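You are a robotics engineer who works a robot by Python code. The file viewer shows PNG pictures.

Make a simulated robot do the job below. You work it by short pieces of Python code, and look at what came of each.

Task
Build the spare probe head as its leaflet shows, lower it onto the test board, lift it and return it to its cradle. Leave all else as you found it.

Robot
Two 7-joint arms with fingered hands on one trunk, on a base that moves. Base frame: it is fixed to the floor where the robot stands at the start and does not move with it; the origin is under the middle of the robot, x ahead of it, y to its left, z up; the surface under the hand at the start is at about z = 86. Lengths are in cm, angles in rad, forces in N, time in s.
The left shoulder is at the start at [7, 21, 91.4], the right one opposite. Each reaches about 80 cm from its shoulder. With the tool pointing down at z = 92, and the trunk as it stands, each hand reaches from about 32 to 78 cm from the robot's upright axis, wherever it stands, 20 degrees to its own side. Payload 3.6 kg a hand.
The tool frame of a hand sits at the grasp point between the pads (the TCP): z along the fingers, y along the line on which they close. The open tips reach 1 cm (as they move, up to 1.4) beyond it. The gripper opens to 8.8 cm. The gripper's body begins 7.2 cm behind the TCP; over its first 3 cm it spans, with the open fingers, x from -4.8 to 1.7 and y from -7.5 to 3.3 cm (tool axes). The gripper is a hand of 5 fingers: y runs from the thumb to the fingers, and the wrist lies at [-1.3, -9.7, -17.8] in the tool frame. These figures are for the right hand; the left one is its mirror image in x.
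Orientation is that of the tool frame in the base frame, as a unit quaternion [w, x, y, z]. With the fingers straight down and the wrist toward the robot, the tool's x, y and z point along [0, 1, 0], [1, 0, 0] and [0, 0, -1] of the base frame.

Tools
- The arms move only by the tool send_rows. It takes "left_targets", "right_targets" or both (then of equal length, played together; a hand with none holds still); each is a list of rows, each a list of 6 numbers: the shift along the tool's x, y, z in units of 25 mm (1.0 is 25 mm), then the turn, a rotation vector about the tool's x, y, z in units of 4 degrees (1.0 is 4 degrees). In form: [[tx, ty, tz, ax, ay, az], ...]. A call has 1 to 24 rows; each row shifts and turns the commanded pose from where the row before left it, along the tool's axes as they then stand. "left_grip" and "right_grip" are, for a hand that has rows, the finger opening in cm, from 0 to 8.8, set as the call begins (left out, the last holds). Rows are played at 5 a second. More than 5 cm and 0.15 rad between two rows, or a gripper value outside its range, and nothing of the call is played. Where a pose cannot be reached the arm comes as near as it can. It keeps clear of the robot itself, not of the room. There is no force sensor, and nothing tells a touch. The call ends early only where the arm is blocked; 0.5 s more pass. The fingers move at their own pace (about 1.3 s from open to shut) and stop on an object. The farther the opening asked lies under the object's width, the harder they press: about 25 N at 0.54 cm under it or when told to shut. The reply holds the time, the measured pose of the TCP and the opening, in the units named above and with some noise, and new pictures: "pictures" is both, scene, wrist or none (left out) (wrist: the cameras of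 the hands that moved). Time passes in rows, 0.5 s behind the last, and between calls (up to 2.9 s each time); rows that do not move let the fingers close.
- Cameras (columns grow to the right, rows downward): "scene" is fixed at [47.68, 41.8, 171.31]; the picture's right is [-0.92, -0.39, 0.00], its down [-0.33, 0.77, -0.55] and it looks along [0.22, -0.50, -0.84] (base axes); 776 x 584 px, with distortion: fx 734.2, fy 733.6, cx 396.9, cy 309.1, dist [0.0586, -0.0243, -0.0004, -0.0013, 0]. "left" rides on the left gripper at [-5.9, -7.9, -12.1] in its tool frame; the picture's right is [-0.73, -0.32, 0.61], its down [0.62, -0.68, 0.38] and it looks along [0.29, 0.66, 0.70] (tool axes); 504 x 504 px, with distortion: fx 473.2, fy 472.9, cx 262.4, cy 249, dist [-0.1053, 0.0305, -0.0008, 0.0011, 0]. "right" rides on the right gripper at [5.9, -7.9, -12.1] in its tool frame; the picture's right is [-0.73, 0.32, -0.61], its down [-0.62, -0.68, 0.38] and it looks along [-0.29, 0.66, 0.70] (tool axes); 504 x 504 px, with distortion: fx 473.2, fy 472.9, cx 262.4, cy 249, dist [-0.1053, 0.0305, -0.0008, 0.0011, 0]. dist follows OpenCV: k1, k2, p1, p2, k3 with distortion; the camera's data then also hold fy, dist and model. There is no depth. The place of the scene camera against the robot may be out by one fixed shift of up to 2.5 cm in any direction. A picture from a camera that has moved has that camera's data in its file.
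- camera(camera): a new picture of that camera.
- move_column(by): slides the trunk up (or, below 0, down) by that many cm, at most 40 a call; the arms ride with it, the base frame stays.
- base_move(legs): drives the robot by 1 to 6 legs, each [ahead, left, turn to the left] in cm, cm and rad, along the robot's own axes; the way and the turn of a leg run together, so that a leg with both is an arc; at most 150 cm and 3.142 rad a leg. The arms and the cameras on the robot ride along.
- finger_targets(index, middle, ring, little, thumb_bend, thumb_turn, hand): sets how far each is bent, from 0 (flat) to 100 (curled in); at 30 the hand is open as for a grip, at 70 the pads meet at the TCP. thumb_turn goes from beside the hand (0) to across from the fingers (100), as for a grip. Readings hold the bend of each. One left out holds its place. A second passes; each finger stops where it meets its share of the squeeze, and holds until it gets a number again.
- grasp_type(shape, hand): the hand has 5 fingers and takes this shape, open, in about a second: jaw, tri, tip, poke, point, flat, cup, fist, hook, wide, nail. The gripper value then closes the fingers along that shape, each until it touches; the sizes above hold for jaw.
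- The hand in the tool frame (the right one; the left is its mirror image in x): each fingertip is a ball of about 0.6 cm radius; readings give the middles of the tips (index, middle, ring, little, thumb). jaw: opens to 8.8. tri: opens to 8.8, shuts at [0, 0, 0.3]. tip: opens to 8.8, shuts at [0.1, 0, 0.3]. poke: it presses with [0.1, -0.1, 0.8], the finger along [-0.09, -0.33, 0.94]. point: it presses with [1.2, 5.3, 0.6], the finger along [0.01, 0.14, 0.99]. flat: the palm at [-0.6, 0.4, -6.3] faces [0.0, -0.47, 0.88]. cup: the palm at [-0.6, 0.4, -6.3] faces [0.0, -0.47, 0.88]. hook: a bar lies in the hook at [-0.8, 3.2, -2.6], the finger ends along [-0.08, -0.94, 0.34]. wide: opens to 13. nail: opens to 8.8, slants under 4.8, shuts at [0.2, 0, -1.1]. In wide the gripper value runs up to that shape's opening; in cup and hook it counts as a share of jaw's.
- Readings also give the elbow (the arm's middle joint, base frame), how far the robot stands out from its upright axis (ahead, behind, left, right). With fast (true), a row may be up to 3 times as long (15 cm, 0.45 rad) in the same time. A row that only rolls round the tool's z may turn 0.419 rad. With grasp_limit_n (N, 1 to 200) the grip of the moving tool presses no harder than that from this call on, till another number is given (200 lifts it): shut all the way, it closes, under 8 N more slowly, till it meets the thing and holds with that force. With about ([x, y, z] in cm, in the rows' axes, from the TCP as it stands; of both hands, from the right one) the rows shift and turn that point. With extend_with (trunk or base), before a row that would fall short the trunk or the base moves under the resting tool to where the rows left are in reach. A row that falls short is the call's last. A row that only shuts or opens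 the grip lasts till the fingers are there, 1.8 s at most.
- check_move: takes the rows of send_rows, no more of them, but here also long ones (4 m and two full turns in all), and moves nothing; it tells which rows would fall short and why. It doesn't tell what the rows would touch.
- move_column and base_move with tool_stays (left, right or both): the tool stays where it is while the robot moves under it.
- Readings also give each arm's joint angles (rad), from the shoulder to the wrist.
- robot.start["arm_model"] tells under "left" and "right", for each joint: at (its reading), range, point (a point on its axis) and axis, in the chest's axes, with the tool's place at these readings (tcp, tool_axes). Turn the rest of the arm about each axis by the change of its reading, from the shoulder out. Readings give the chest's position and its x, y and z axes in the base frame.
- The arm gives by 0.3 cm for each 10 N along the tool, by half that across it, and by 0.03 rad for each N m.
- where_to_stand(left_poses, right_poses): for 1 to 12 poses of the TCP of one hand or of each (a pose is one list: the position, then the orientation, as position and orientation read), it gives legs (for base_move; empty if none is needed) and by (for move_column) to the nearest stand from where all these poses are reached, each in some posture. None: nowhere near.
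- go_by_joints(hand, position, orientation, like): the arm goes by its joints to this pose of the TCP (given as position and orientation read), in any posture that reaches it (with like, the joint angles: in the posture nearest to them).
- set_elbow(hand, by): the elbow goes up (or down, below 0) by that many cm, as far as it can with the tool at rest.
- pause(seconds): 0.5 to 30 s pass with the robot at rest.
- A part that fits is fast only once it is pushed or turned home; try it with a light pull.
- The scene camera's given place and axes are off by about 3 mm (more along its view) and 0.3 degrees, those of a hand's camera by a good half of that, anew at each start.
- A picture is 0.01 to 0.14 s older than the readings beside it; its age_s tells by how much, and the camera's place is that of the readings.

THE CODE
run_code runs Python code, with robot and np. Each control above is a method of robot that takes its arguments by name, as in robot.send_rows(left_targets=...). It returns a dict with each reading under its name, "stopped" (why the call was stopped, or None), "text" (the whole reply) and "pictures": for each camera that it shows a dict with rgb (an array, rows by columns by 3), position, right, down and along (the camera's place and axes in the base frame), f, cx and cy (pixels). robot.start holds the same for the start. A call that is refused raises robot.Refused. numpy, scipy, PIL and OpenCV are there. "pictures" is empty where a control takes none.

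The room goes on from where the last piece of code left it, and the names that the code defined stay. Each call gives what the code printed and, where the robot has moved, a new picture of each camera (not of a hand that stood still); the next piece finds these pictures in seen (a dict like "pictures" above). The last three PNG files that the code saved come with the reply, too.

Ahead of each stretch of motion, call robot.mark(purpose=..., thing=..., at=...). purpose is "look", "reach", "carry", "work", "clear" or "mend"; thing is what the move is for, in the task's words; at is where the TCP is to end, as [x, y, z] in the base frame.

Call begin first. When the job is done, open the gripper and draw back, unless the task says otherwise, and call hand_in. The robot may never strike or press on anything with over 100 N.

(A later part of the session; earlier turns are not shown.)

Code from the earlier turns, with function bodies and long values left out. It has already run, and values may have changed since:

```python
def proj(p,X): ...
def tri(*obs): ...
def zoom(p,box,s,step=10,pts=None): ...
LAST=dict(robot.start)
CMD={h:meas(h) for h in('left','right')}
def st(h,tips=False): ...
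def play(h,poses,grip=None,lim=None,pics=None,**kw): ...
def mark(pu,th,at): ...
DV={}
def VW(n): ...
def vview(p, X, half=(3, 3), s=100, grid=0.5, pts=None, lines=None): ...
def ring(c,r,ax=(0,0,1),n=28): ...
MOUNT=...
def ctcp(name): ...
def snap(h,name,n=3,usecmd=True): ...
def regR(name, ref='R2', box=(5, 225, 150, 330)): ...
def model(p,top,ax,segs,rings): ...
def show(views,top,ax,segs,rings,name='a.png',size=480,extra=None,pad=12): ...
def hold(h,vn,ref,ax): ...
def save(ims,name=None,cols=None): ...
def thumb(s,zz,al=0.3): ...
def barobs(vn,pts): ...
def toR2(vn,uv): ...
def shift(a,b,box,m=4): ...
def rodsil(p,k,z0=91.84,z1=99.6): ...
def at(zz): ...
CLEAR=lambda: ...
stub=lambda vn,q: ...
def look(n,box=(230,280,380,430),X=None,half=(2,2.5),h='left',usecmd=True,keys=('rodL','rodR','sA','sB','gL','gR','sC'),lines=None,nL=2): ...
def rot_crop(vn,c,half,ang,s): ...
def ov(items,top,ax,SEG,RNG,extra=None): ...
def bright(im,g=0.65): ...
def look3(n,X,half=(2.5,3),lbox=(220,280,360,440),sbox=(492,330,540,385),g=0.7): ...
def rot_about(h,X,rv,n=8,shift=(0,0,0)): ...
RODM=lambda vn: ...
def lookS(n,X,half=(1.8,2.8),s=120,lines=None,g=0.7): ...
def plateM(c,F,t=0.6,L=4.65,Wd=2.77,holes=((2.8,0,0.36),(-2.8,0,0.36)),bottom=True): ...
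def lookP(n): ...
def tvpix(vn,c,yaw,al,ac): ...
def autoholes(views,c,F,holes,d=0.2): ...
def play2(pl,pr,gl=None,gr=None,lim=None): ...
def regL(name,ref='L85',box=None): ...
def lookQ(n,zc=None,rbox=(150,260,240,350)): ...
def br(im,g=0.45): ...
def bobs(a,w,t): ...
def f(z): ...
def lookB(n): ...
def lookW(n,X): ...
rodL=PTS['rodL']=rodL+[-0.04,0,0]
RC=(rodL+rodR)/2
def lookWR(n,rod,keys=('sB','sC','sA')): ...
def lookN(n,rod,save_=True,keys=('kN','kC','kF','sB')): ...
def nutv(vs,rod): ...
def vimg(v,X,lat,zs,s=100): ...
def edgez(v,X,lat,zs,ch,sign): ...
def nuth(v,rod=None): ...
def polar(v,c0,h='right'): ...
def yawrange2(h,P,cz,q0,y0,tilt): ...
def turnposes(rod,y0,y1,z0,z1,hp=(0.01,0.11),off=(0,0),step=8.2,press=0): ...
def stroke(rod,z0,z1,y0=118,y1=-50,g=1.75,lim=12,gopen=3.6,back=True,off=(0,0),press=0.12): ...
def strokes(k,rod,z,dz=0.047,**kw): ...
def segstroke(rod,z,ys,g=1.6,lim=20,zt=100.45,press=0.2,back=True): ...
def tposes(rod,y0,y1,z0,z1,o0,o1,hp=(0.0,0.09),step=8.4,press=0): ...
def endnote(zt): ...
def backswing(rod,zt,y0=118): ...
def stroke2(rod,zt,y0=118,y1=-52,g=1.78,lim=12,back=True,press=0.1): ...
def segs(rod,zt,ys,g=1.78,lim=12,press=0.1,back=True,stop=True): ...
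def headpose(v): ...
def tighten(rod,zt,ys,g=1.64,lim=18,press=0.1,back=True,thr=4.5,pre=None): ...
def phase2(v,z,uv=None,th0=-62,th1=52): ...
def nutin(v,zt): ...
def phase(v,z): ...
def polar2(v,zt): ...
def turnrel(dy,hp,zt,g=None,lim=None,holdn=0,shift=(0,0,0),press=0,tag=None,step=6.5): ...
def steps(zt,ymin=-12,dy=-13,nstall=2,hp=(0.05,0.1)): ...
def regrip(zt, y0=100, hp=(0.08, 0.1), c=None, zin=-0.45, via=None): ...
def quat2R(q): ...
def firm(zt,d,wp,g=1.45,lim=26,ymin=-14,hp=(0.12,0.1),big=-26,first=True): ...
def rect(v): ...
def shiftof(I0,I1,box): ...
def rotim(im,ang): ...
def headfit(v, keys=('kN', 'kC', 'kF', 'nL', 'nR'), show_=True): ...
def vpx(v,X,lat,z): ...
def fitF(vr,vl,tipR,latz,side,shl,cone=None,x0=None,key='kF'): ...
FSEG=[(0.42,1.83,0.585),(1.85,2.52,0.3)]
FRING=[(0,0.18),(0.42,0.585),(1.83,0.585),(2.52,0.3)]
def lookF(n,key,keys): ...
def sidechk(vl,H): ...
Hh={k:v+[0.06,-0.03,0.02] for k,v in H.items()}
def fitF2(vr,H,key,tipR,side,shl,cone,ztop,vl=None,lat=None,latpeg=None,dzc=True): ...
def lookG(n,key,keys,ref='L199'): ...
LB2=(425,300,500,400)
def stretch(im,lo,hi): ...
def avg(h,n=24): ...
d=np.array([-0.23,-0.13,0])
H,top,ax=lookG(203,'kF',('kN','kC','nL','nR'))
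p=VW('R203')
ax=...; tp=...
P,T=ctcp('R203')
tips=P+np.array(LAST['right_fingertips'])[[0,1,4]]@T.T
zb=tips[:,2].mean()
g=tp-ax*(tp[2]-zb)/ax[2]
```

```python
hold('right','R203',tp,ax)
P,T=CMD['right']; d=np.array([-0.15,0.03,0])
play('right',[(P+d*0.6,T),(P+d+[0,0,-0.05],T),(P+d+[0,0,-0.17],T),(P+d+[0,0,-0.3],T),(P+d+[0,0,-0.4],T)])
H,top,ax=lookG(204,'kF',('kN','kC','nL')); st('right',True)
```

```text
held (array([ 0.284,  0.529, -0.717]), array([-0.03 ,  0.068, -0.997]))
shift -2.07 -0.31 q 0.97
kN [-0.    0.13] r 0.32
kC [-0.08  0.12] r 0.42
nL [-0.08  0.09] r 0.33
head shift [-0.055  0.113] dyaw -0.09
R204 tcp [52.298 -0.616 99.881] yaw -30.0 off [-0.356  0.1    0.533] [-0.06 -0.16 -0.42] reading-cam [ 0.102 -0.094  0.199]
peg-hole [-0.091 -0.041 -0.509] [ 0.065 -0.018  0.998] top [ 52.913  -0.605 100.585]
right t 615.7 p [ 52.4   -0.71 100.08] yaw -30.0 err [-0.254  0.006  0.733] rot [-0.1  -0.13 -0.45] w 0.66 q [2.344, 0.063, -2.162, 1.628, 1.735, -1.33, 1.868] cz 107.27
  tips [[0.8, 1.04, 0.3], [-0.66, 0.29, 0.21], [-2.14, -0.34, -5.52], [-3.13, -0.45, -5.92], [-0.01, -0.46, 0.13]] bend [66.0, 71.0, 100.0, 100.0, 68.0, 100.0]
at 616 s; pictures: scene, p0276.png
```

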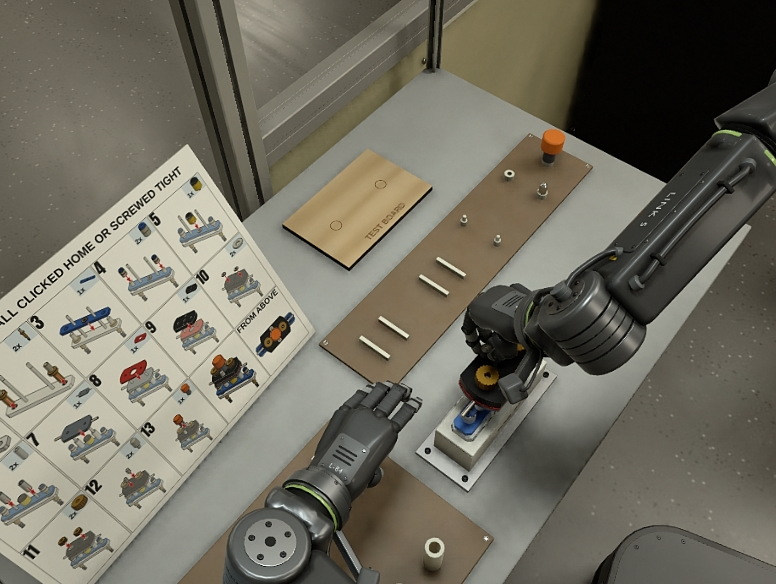

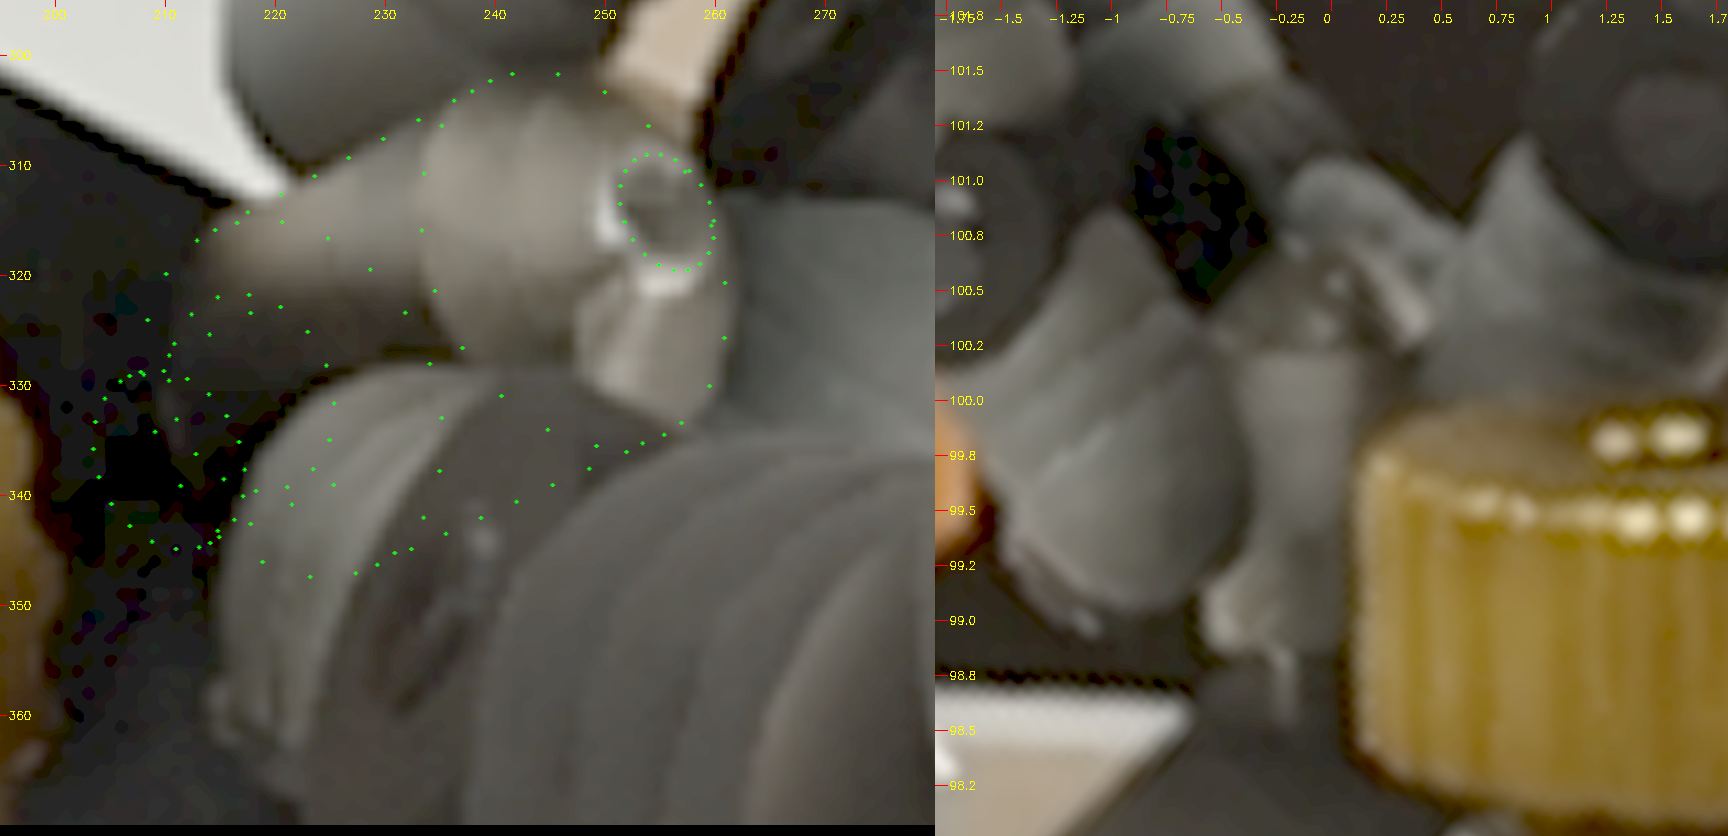

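```python
P,T=CMD['right']
play('right',[(P+[0.01,0,-0.12],T),(P+[0.02,0,-0.26],T),(P+[0.03,0,-0.4],T),(P+[0.03,0,-0.5],T)])
H,top,ax=lookG(205,'kF',('kN','kC','nL')); st('right',True)
```

```text
shift -1.76 0.39 q 0.96
kN [-0.02  0.21] r 0.32
kC [-0.1  0.2] r 0.41
nL [-0.12  0.18] r 0.33
head shift [-0.077  0.199] dyaw 0.20
R205 tcp [52.258 -0.59  99.396] yaw -30.0 off [-0.426  0.126  0.548] [-0.07 -0.12 -0.42] reading-cam [ 0.072 -0.09   0.254]
peg-hole [-0.114 -0.111 -0.994] [ 0.065 -0.018  0.998] top [ 52.873  -0.579 100.1  ]
right t 616.8 p [52.33 -0.68 99.65] yaw -30.0 err [-0.354  0.036  0.803] rot [-0.1  -0.13 -0.45] w 0.61 q [2.337, 0.061, -2.164, 1.632, 1.728, -1.326, 1.874] cz 107.45
  tips [[0.88, 1.06, 0.33], [-0.82, 0.33, 0.27], [-2.14, -0.34, -5.52], [-3.13, -0.45, -5.92], [-0.01, -0.46, 0.13]] bend [66.0, 71.0, 100.0, 100.0, 68.0, 100.0]
at 617 s; pictures: scene, right, p0277.png
```

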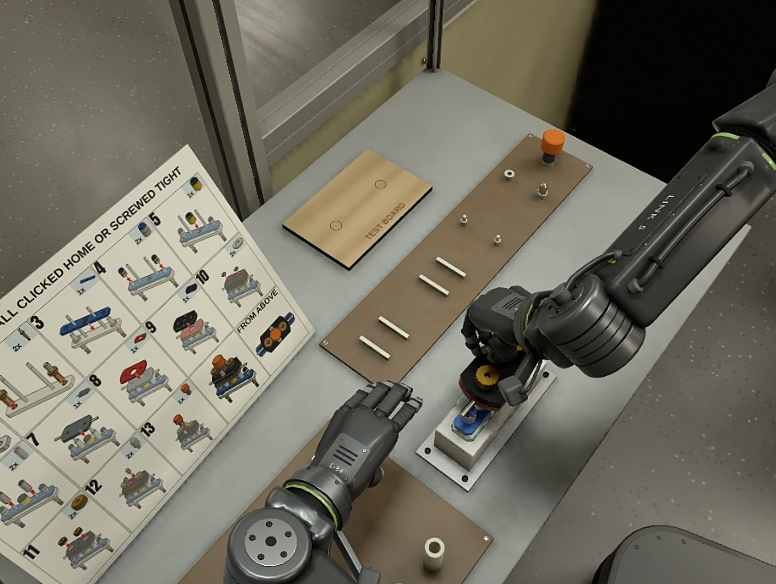

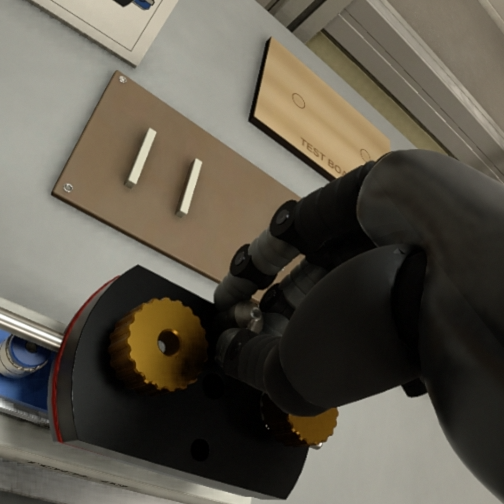

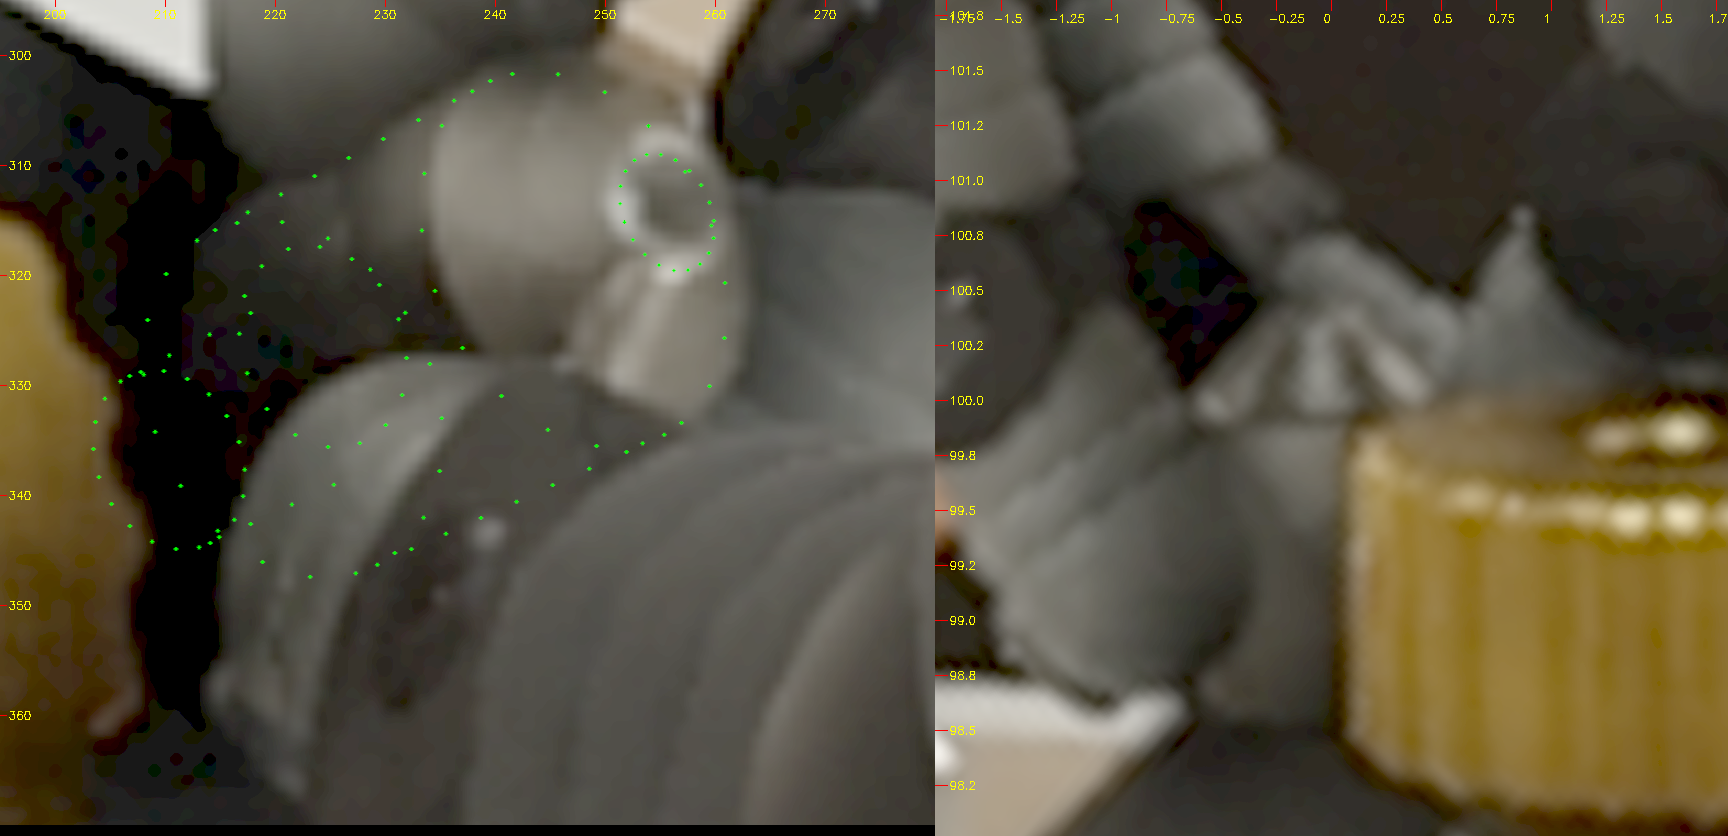

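```python
P,T=CMD['right']
play('right',[(P+[0,0,-0.12],T),(P+[0,0,-0.22],T),(P+[0,0,-0.22],T),(P+[0,0,0.1],T),(P+[0.02,0,0.45],T),(P+[0.03,0,0.72],T)])
H,top,ax=lookG(206,'kF',('kN','kC','nL')); st('right',True)
save([br(vview(VW(v),np.r_[RC[:2],95],(6,7),55,0.5),0.6) for v in ['L205','L206']])
```

```text
shift -1.78 0.11 q 0.92
kN [0.05 0.02] r 0.28
kC [-0.02 -0.02] r 0.41
nL [-0.23 -0.04] r 0.34
head shift [-0.031 -0.001] dyaw 1.91
R206 tcp [52.279 -0.735 99.871] yaw -29.8 off [-0.435 -0.019  0.303] [-0.04  0.08 -0.29] reading-cam [ 0.041 -0.155  0.149]
peg-hole [-0.161 -0.114 -0.521] [ 0.069 -0.018  0.997] top [ 52.897  -0.723 100.573]
right t 618.6 p [ 52.32  -0.89 100.02] yaw -29.7 err [-0.394 -0.174  0.453] rot [-0.01  0.19 -0.2 ] w 0.12 q [2.34, 0.07, -2.157, 1.634, 1.733, -1.333, 1.864] cz 107.43
  tips [[0.71, 0.62, 0.25], [-0.67, 0.67, 0.36], [-2.13, -0.58, -4.59], [-3.07, -0.69, -5.15], [-0.03, -0.78, 0.29]] bend [70.0, 68.0, 95.0, 96.0, 69.0, 100.0]
at 619 s; pictures: scene, right, p0278.png, p0279.png
```

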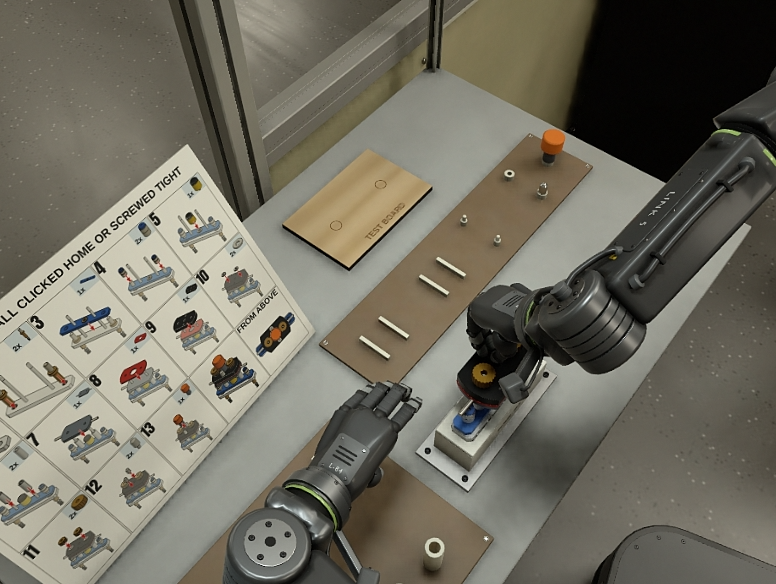

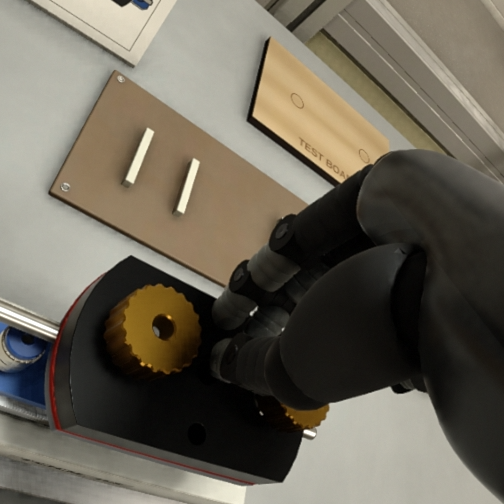

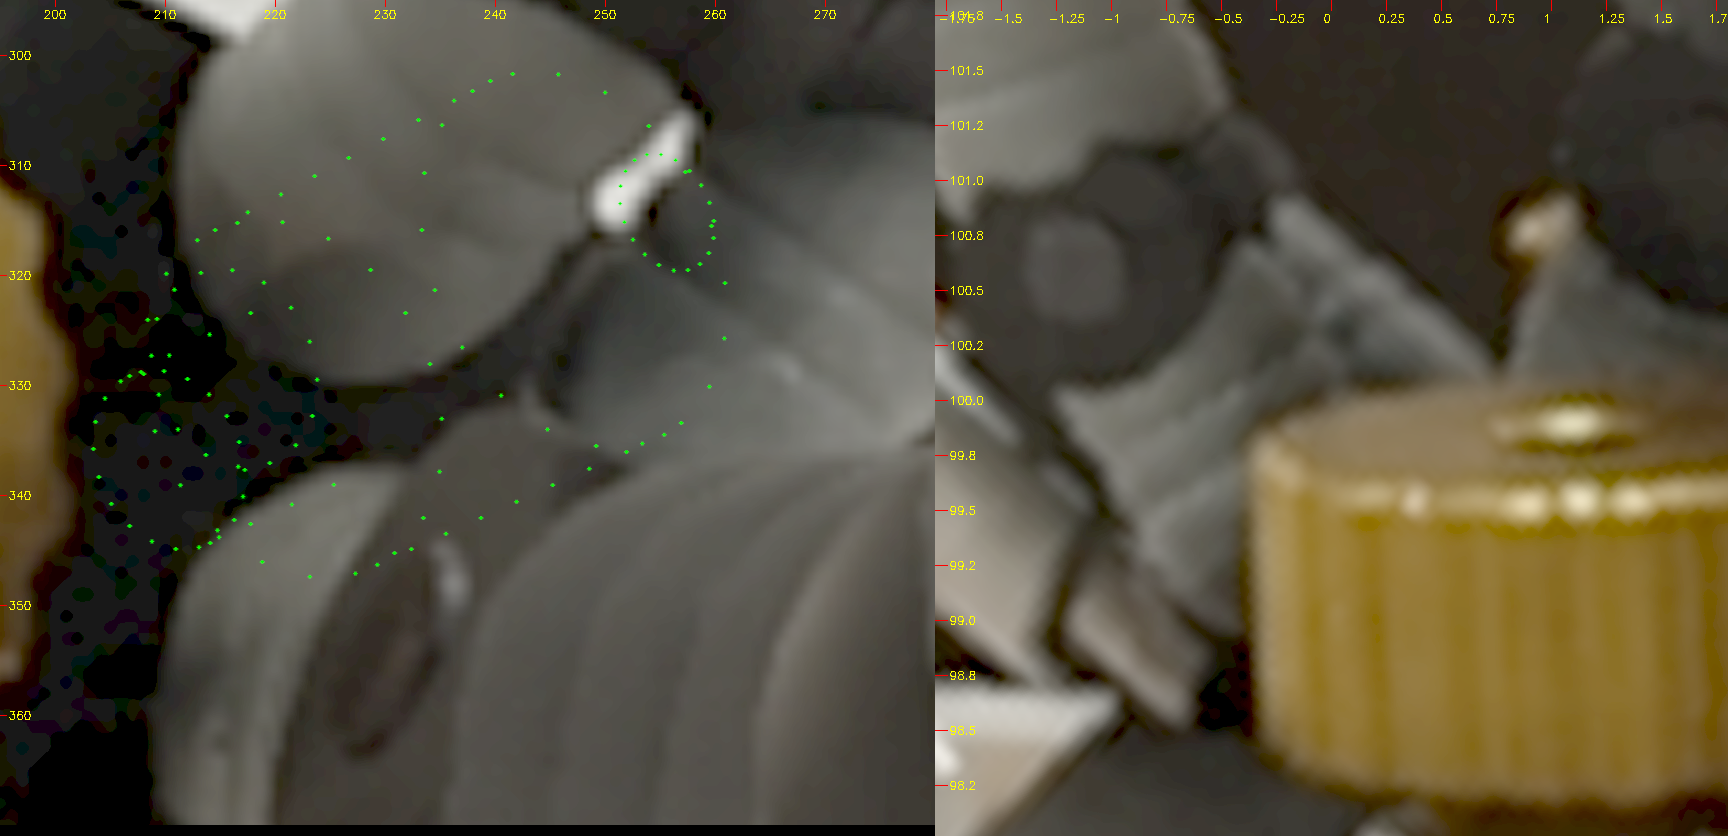

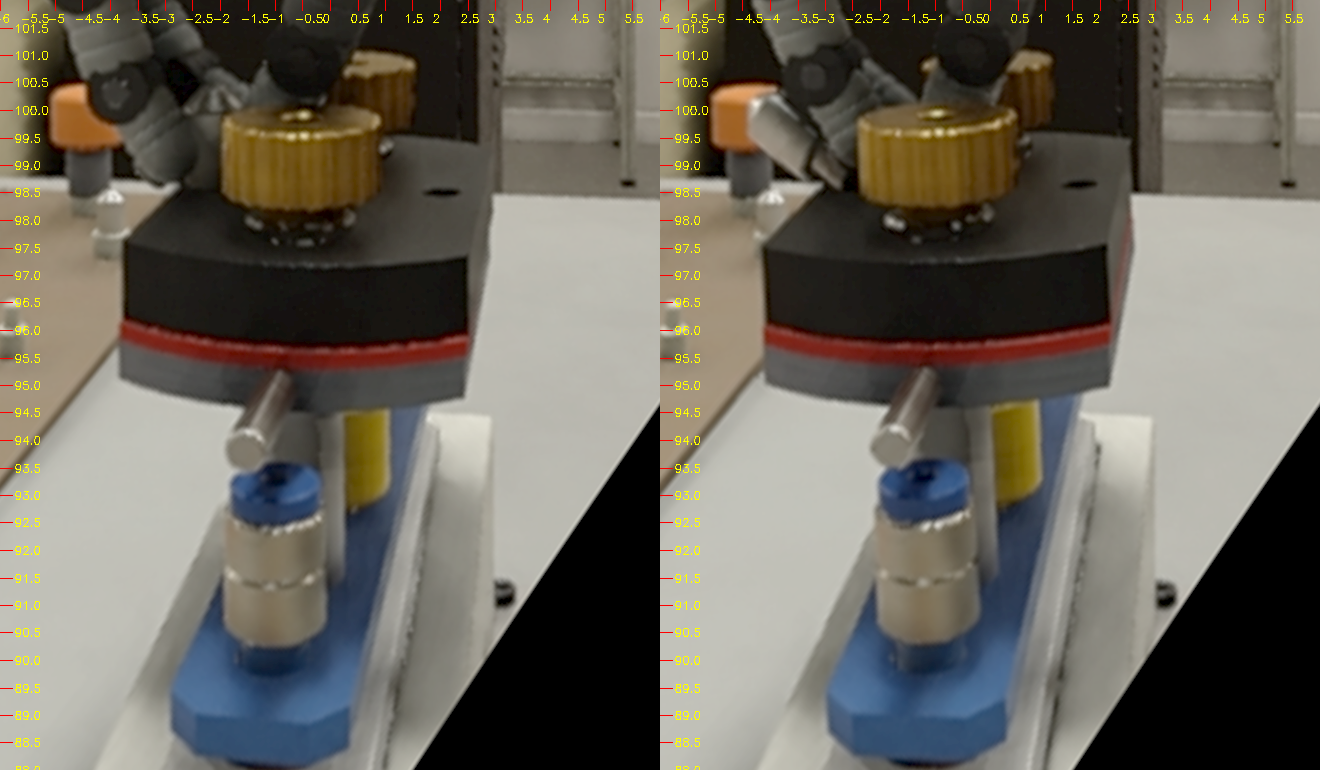

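```python
snap('scene','S207',10); snap('left','L207',14,usecmd=False); regR('L207',ref='L199',box=LB2); snap('right','R207',10); DV['R207']=DV['R191'].copy()
save([br(vview(VW('L207'),Hh['kF']+[1.2,0,1.0],(2.6,2.2),200,0.25),0.45),br(zoom(VW('S207'),(455,305,525,385),11),0.5)])
save([br(zoom(VW('R207'),(190,230,330,400),6),0.45)])
P,T=ctcp('R207'); print(P+np.array(LAST['right_fingertips'])[[0,1,4]]@T.T, H['kF'])
```

```text
shift -1.78 0.11 q 0.92
[[53.163 -0.439 99.586]
 [52.518 -1.664 99.543]
 [51.58  -0.385 99.583]] [52.885 -0.564 98.6  ]
at 619 s; pictures: p0280.png, p0281.png
```

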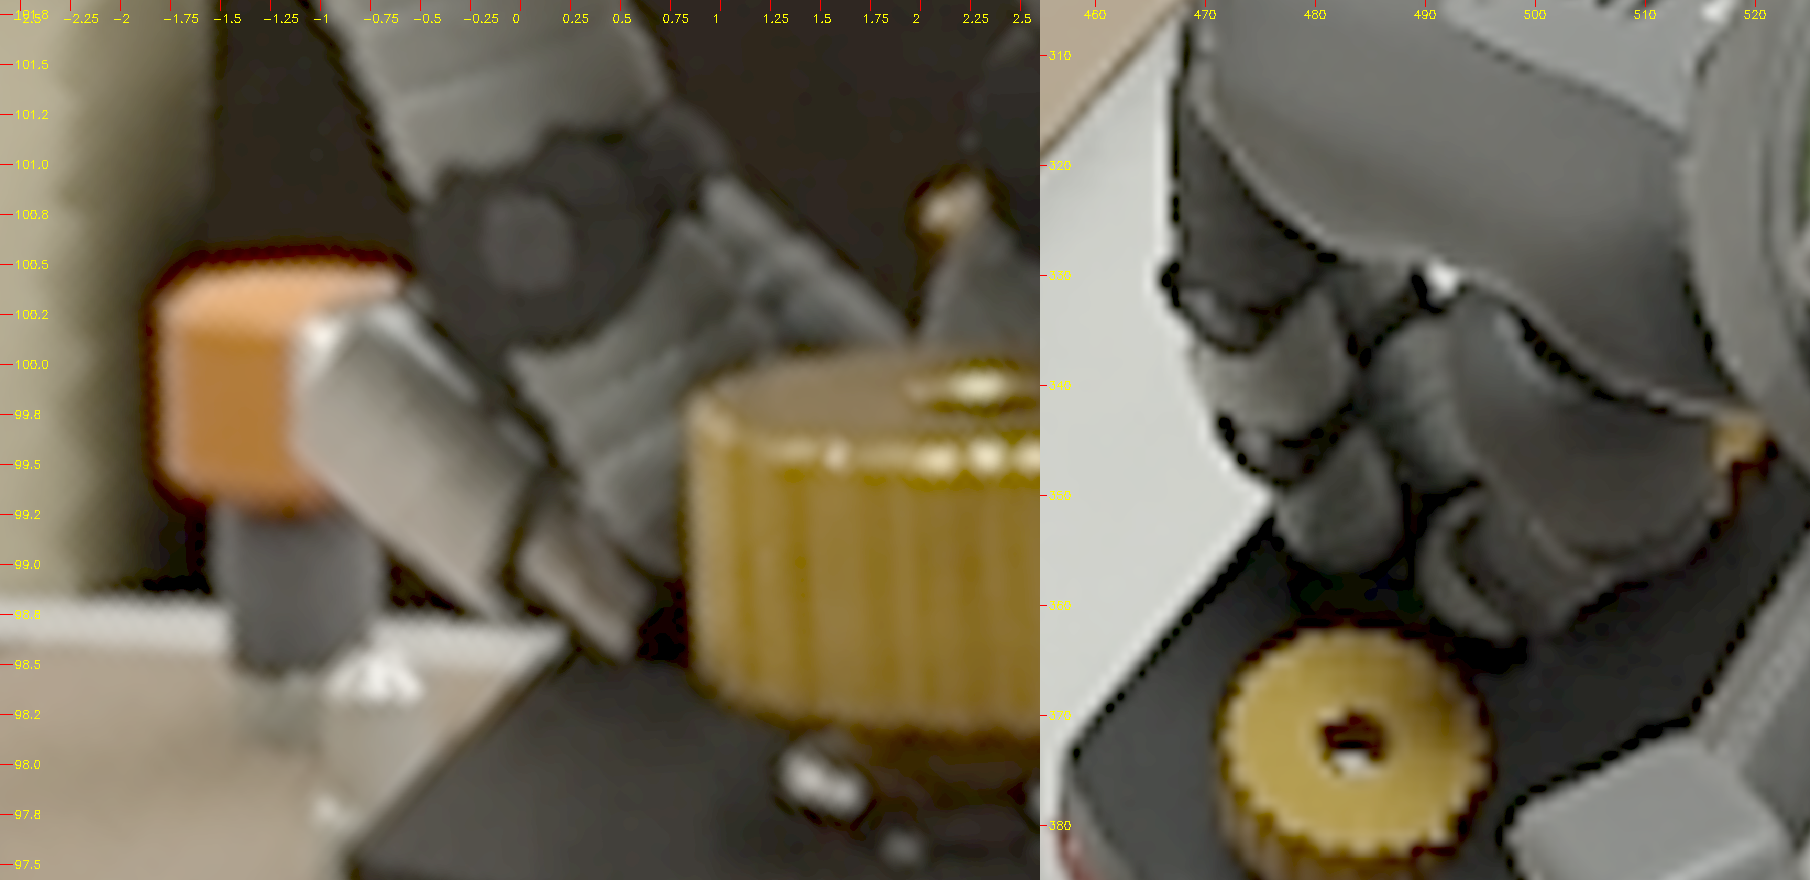

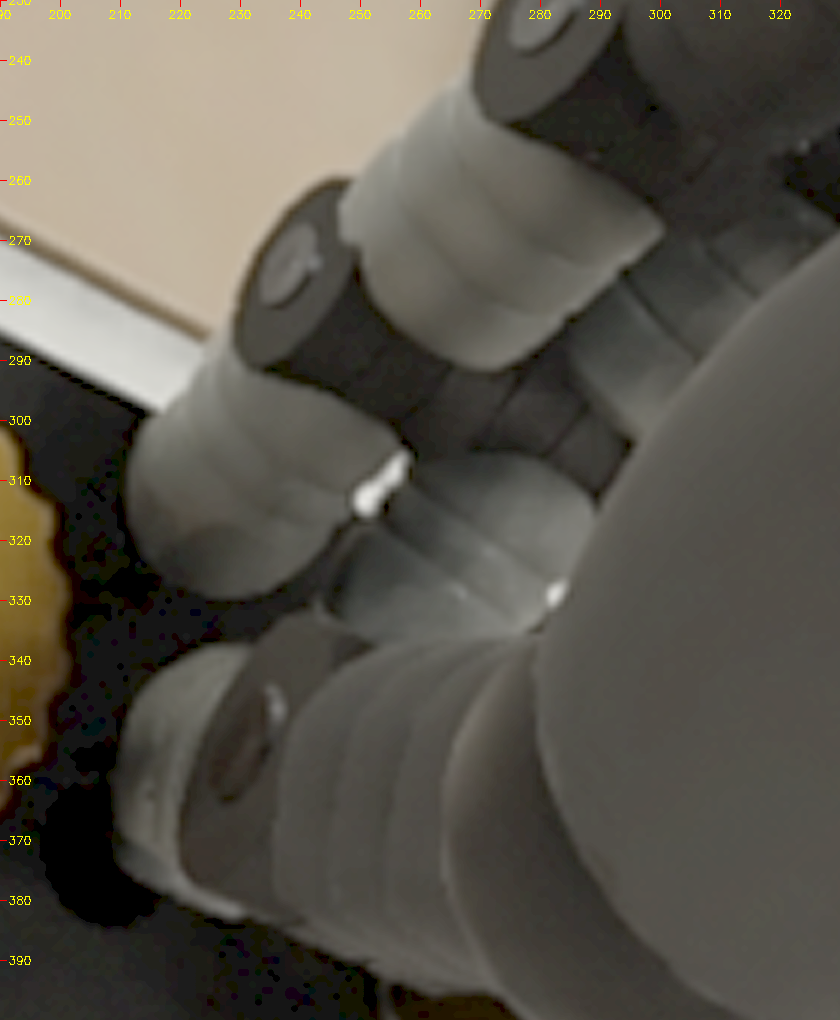

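```python
P,T=CMD['right']
mark('mend','far steel fitting',P+[-0.5,0.1,2.8])
play('right',[(P+np.array(s),T) for s in [(-0.08,0.03,0.05),(-0.2,0.08,0.15),(-0.35,0.12,0.35),(-0.45,0.15,0.7),(-0.5,0.15,1.4),(-0.5,0.15,2.2),(-0.5,0.15,2.8)]])
snap('scene','S208',6); snap('left','L208',8,usecmd=False); regR('L208',ref='L199',box=LB2); snap('right','R208',6); st('right',True)
save([br(VW('L208')['rgb'],0.6),br(vview(VW('L208'),np.r_[RC[:2],95],(6,7),36,0.5),0.6)])
```

```text
shift -1.12 -0.97 q 0.88
right t 620.5 p [ 51.84  -0.59 102.68] yaw -29.7 err [-0.374 -0.024  0.313] rot [-0.01  0.19 -0.2 ] w 0.08 q [2.424, 0.045, -2.183, 1.611, 1.827, -1.319, 1.808] cz 107.46
  tips [[0.8, 0.78, 0.37], [-0.67, 0.67, 0.36], [-2.13, -0.58, -4.59], [-3.07, -0.69, -5.15], [-0.03, -0.78, 0.29]] bend [68.0, 68.0, 95.0, 96.0, 69.0, 100.0]
at 621 s; pictures: scene, right, p0282.png
```

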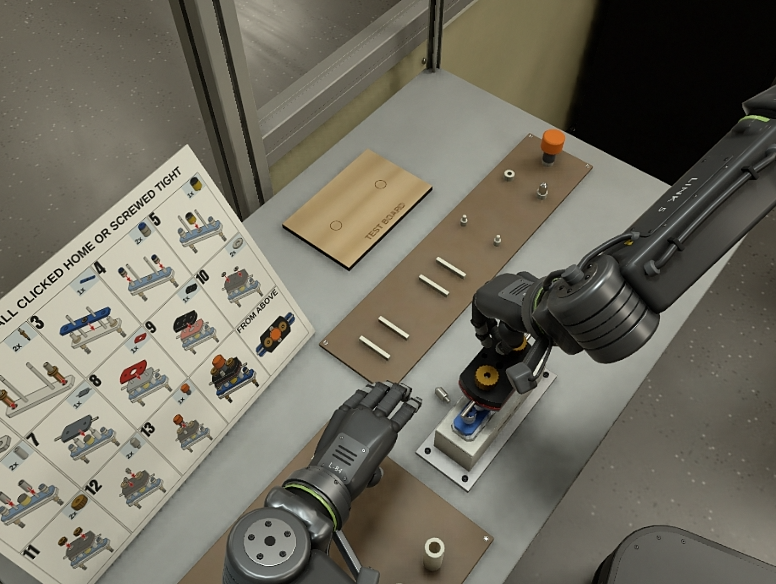

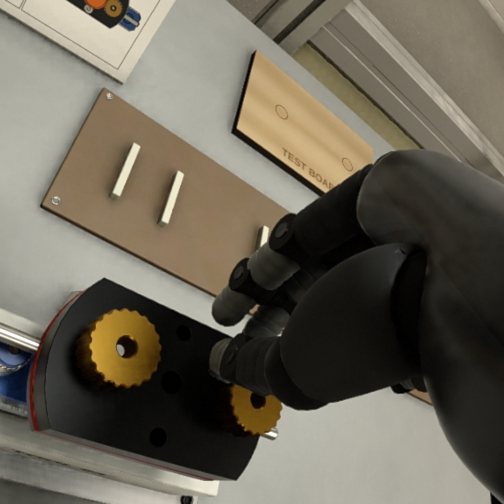

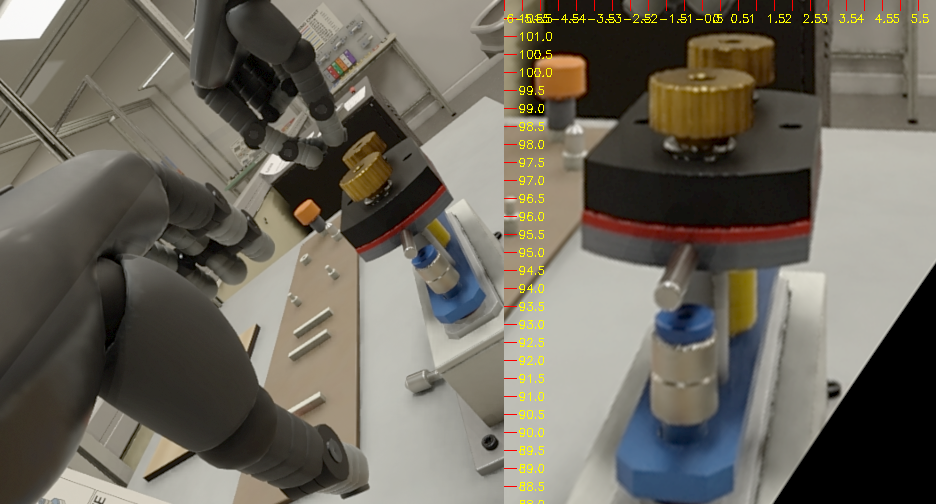

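```python
snap('scene','S209',10); snap('left','L209',12,usecmd=False); regR('L209',ref='L199',box=(440,340,500,460))
save([zoom(VW('S209'),(420,372,470,418),16,5),br(zoom(VW('L209'),(395,355,460,410),14,5),0.8)])
```

```text
shift -1.45 -0.98 q 0.96
at 621 s; pictures: p0283.png
```

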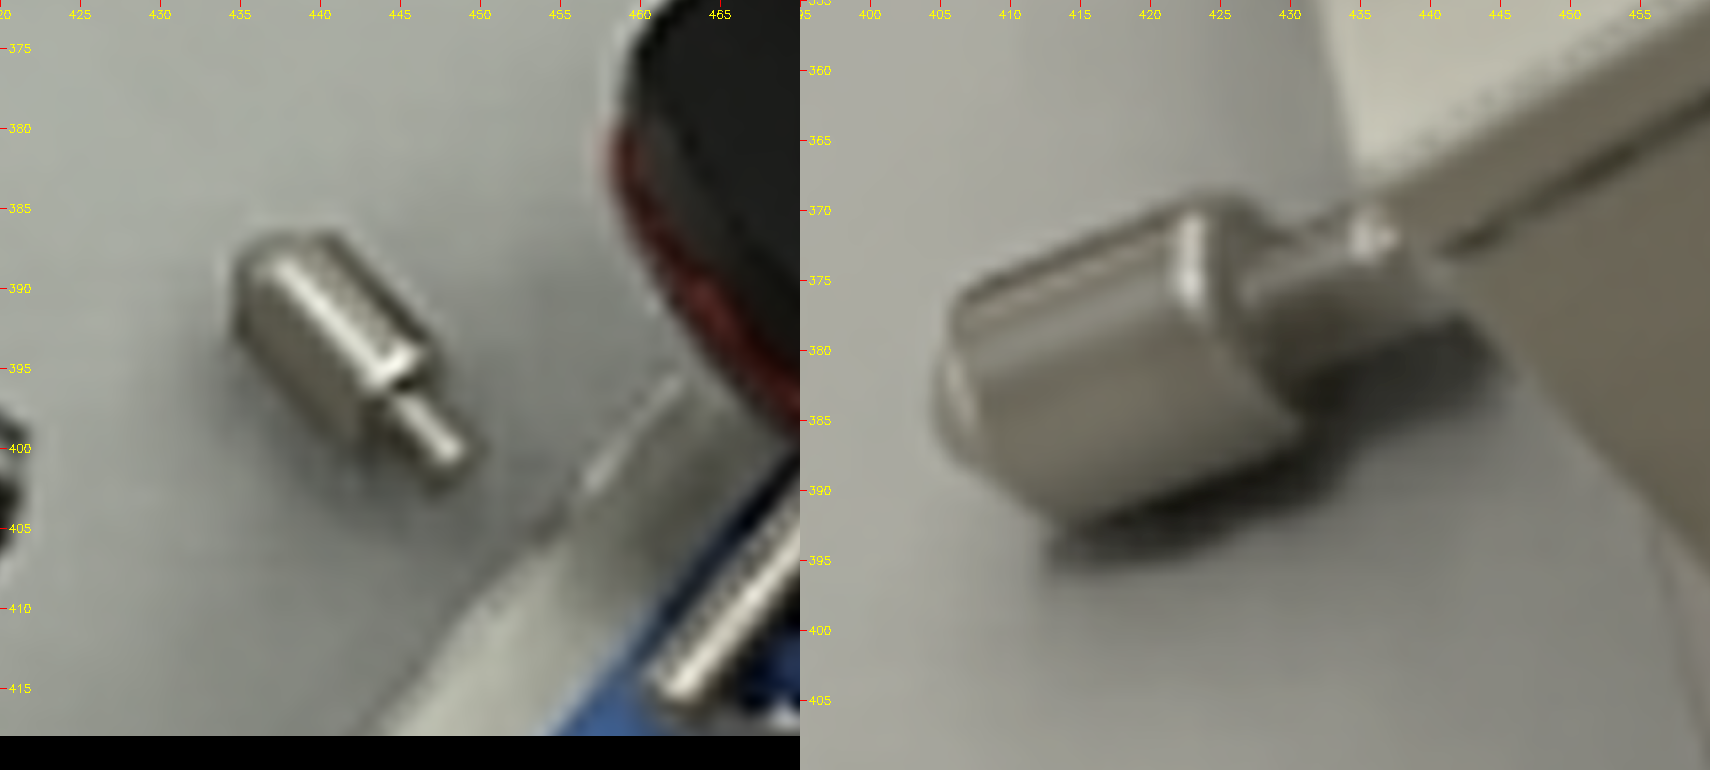

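```python
S=VW('S209'); Lq=VW('L209')
e1=tri((S,(448.6,401.2)),(Lq,(438.8,373.8))); t1=tri((S,(435.6,387.6)),(Lq,(406.3,385.8))); s1_=tri((S,(444.6,397.0)),(Lq,(426.6,377.8)))
print(e1,t1,s1_,sep='\n'); print(np.linalg.norm(e1[0]-t1[0]),np.linalg.norm(s1_[0]-t1[0]))
a=t1[0]-e1[0]; a[2]=0; a/=np.linalg.norm(a); tl=t1[0].copy(); tl[2]=(t1[0][2]+e1[0][2])/2; print(tl,a,np.degrees(np.arctan2(a[1],a[0])))
FSEG=[(0.42,1.83,0.58),(1.85,2.6,0.3)]; FRING=[(0,0.18),(0.42,0.58),(1.83,0.58),(2.63,0.28)]
show(['S209','L209'],tl,a,FSEG,FRING,size=800,pad=6)
```

```text
(array([56.053,  0.332, 86.395]), [array([0.1, 0. ]), array([-0.1,  0.1])])
(array([58.27 , -0.787, 86.456]), [array([0.1, 0. ]), array([-0.2,  0.2])])
(array([56.774,  0.037, 86.521]), [array([-0.3, -0.2]), array([ 0.6, -0.4])])
2.4836625027317125 1.7085266480071135
[58.27  -0.787 86.425] [ 0.893 -0.451  0.   ] -26.776042316927864
at 621 s; pictures: p0284.png
```

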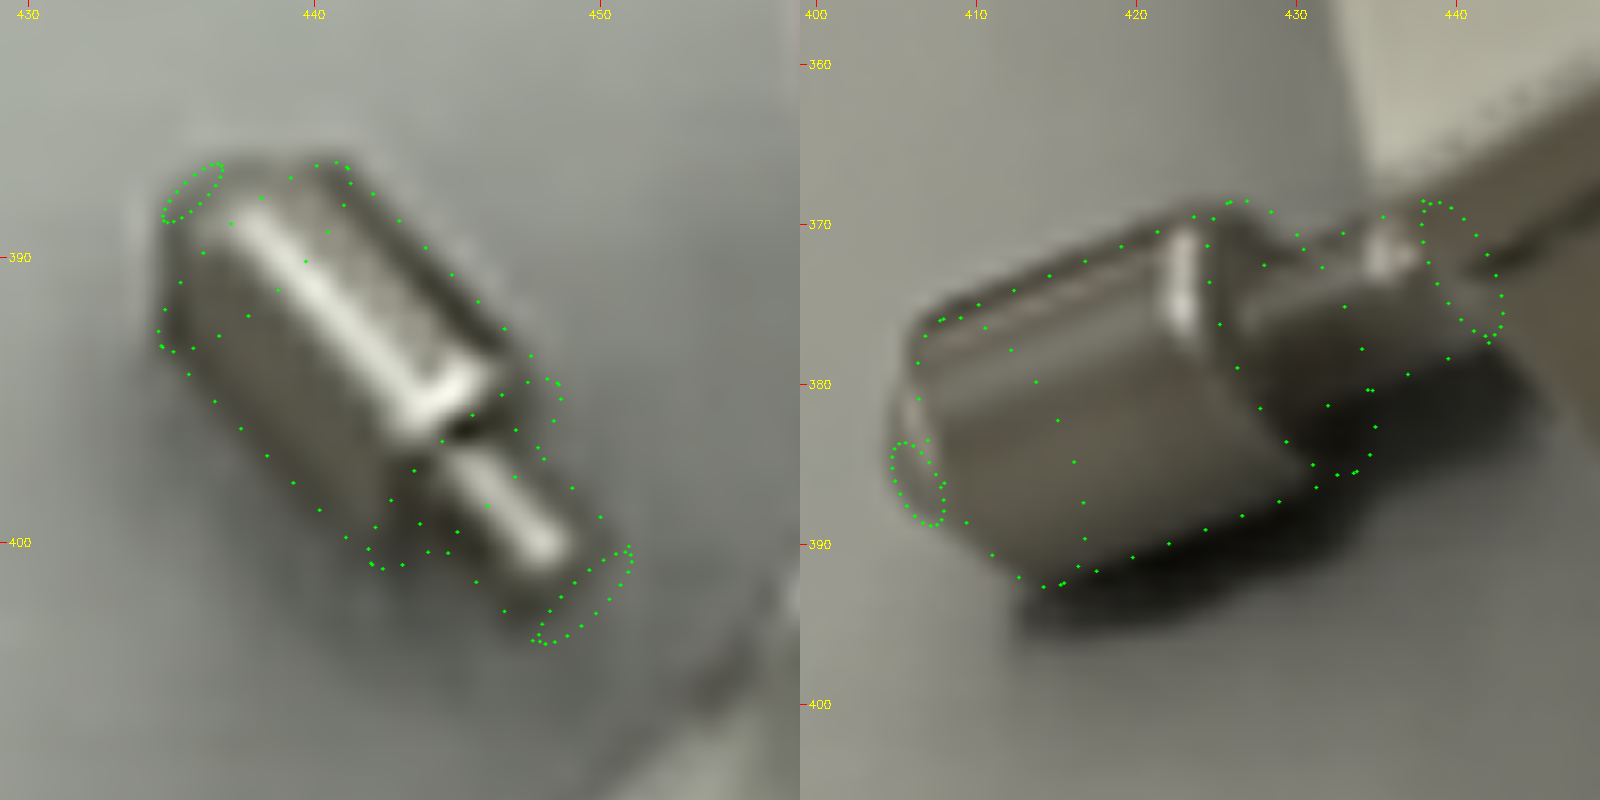

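```python
save([zoom(VW('R208'),(100,130,200,240),8),zoom(VW('S209'),(350,305,420,370),12)])
S=VW('S209'); P,T=ctcp('R208'); cam=P+T@MOUNT['right'][0]; al=MOUNT['right'][1][2]@T.T; print(cam,al,proj(S,cam),proj(S,cam-3*al))
save([br(zoom(S,(495,345,560,405),12,10,pts=proj(S,np.array([cam-k*al for k in (0,1,2,3)]))),0.6), zoom(VW('L209'),(275,295,345,370),10)])
```

```text
[ 48.391   8.887 114.336] [ 0.411 -0.606 -0.681] [515.298 371.557] [525.984 382.604]
at 621 s; pictures: p0285.png, p0286.png
```

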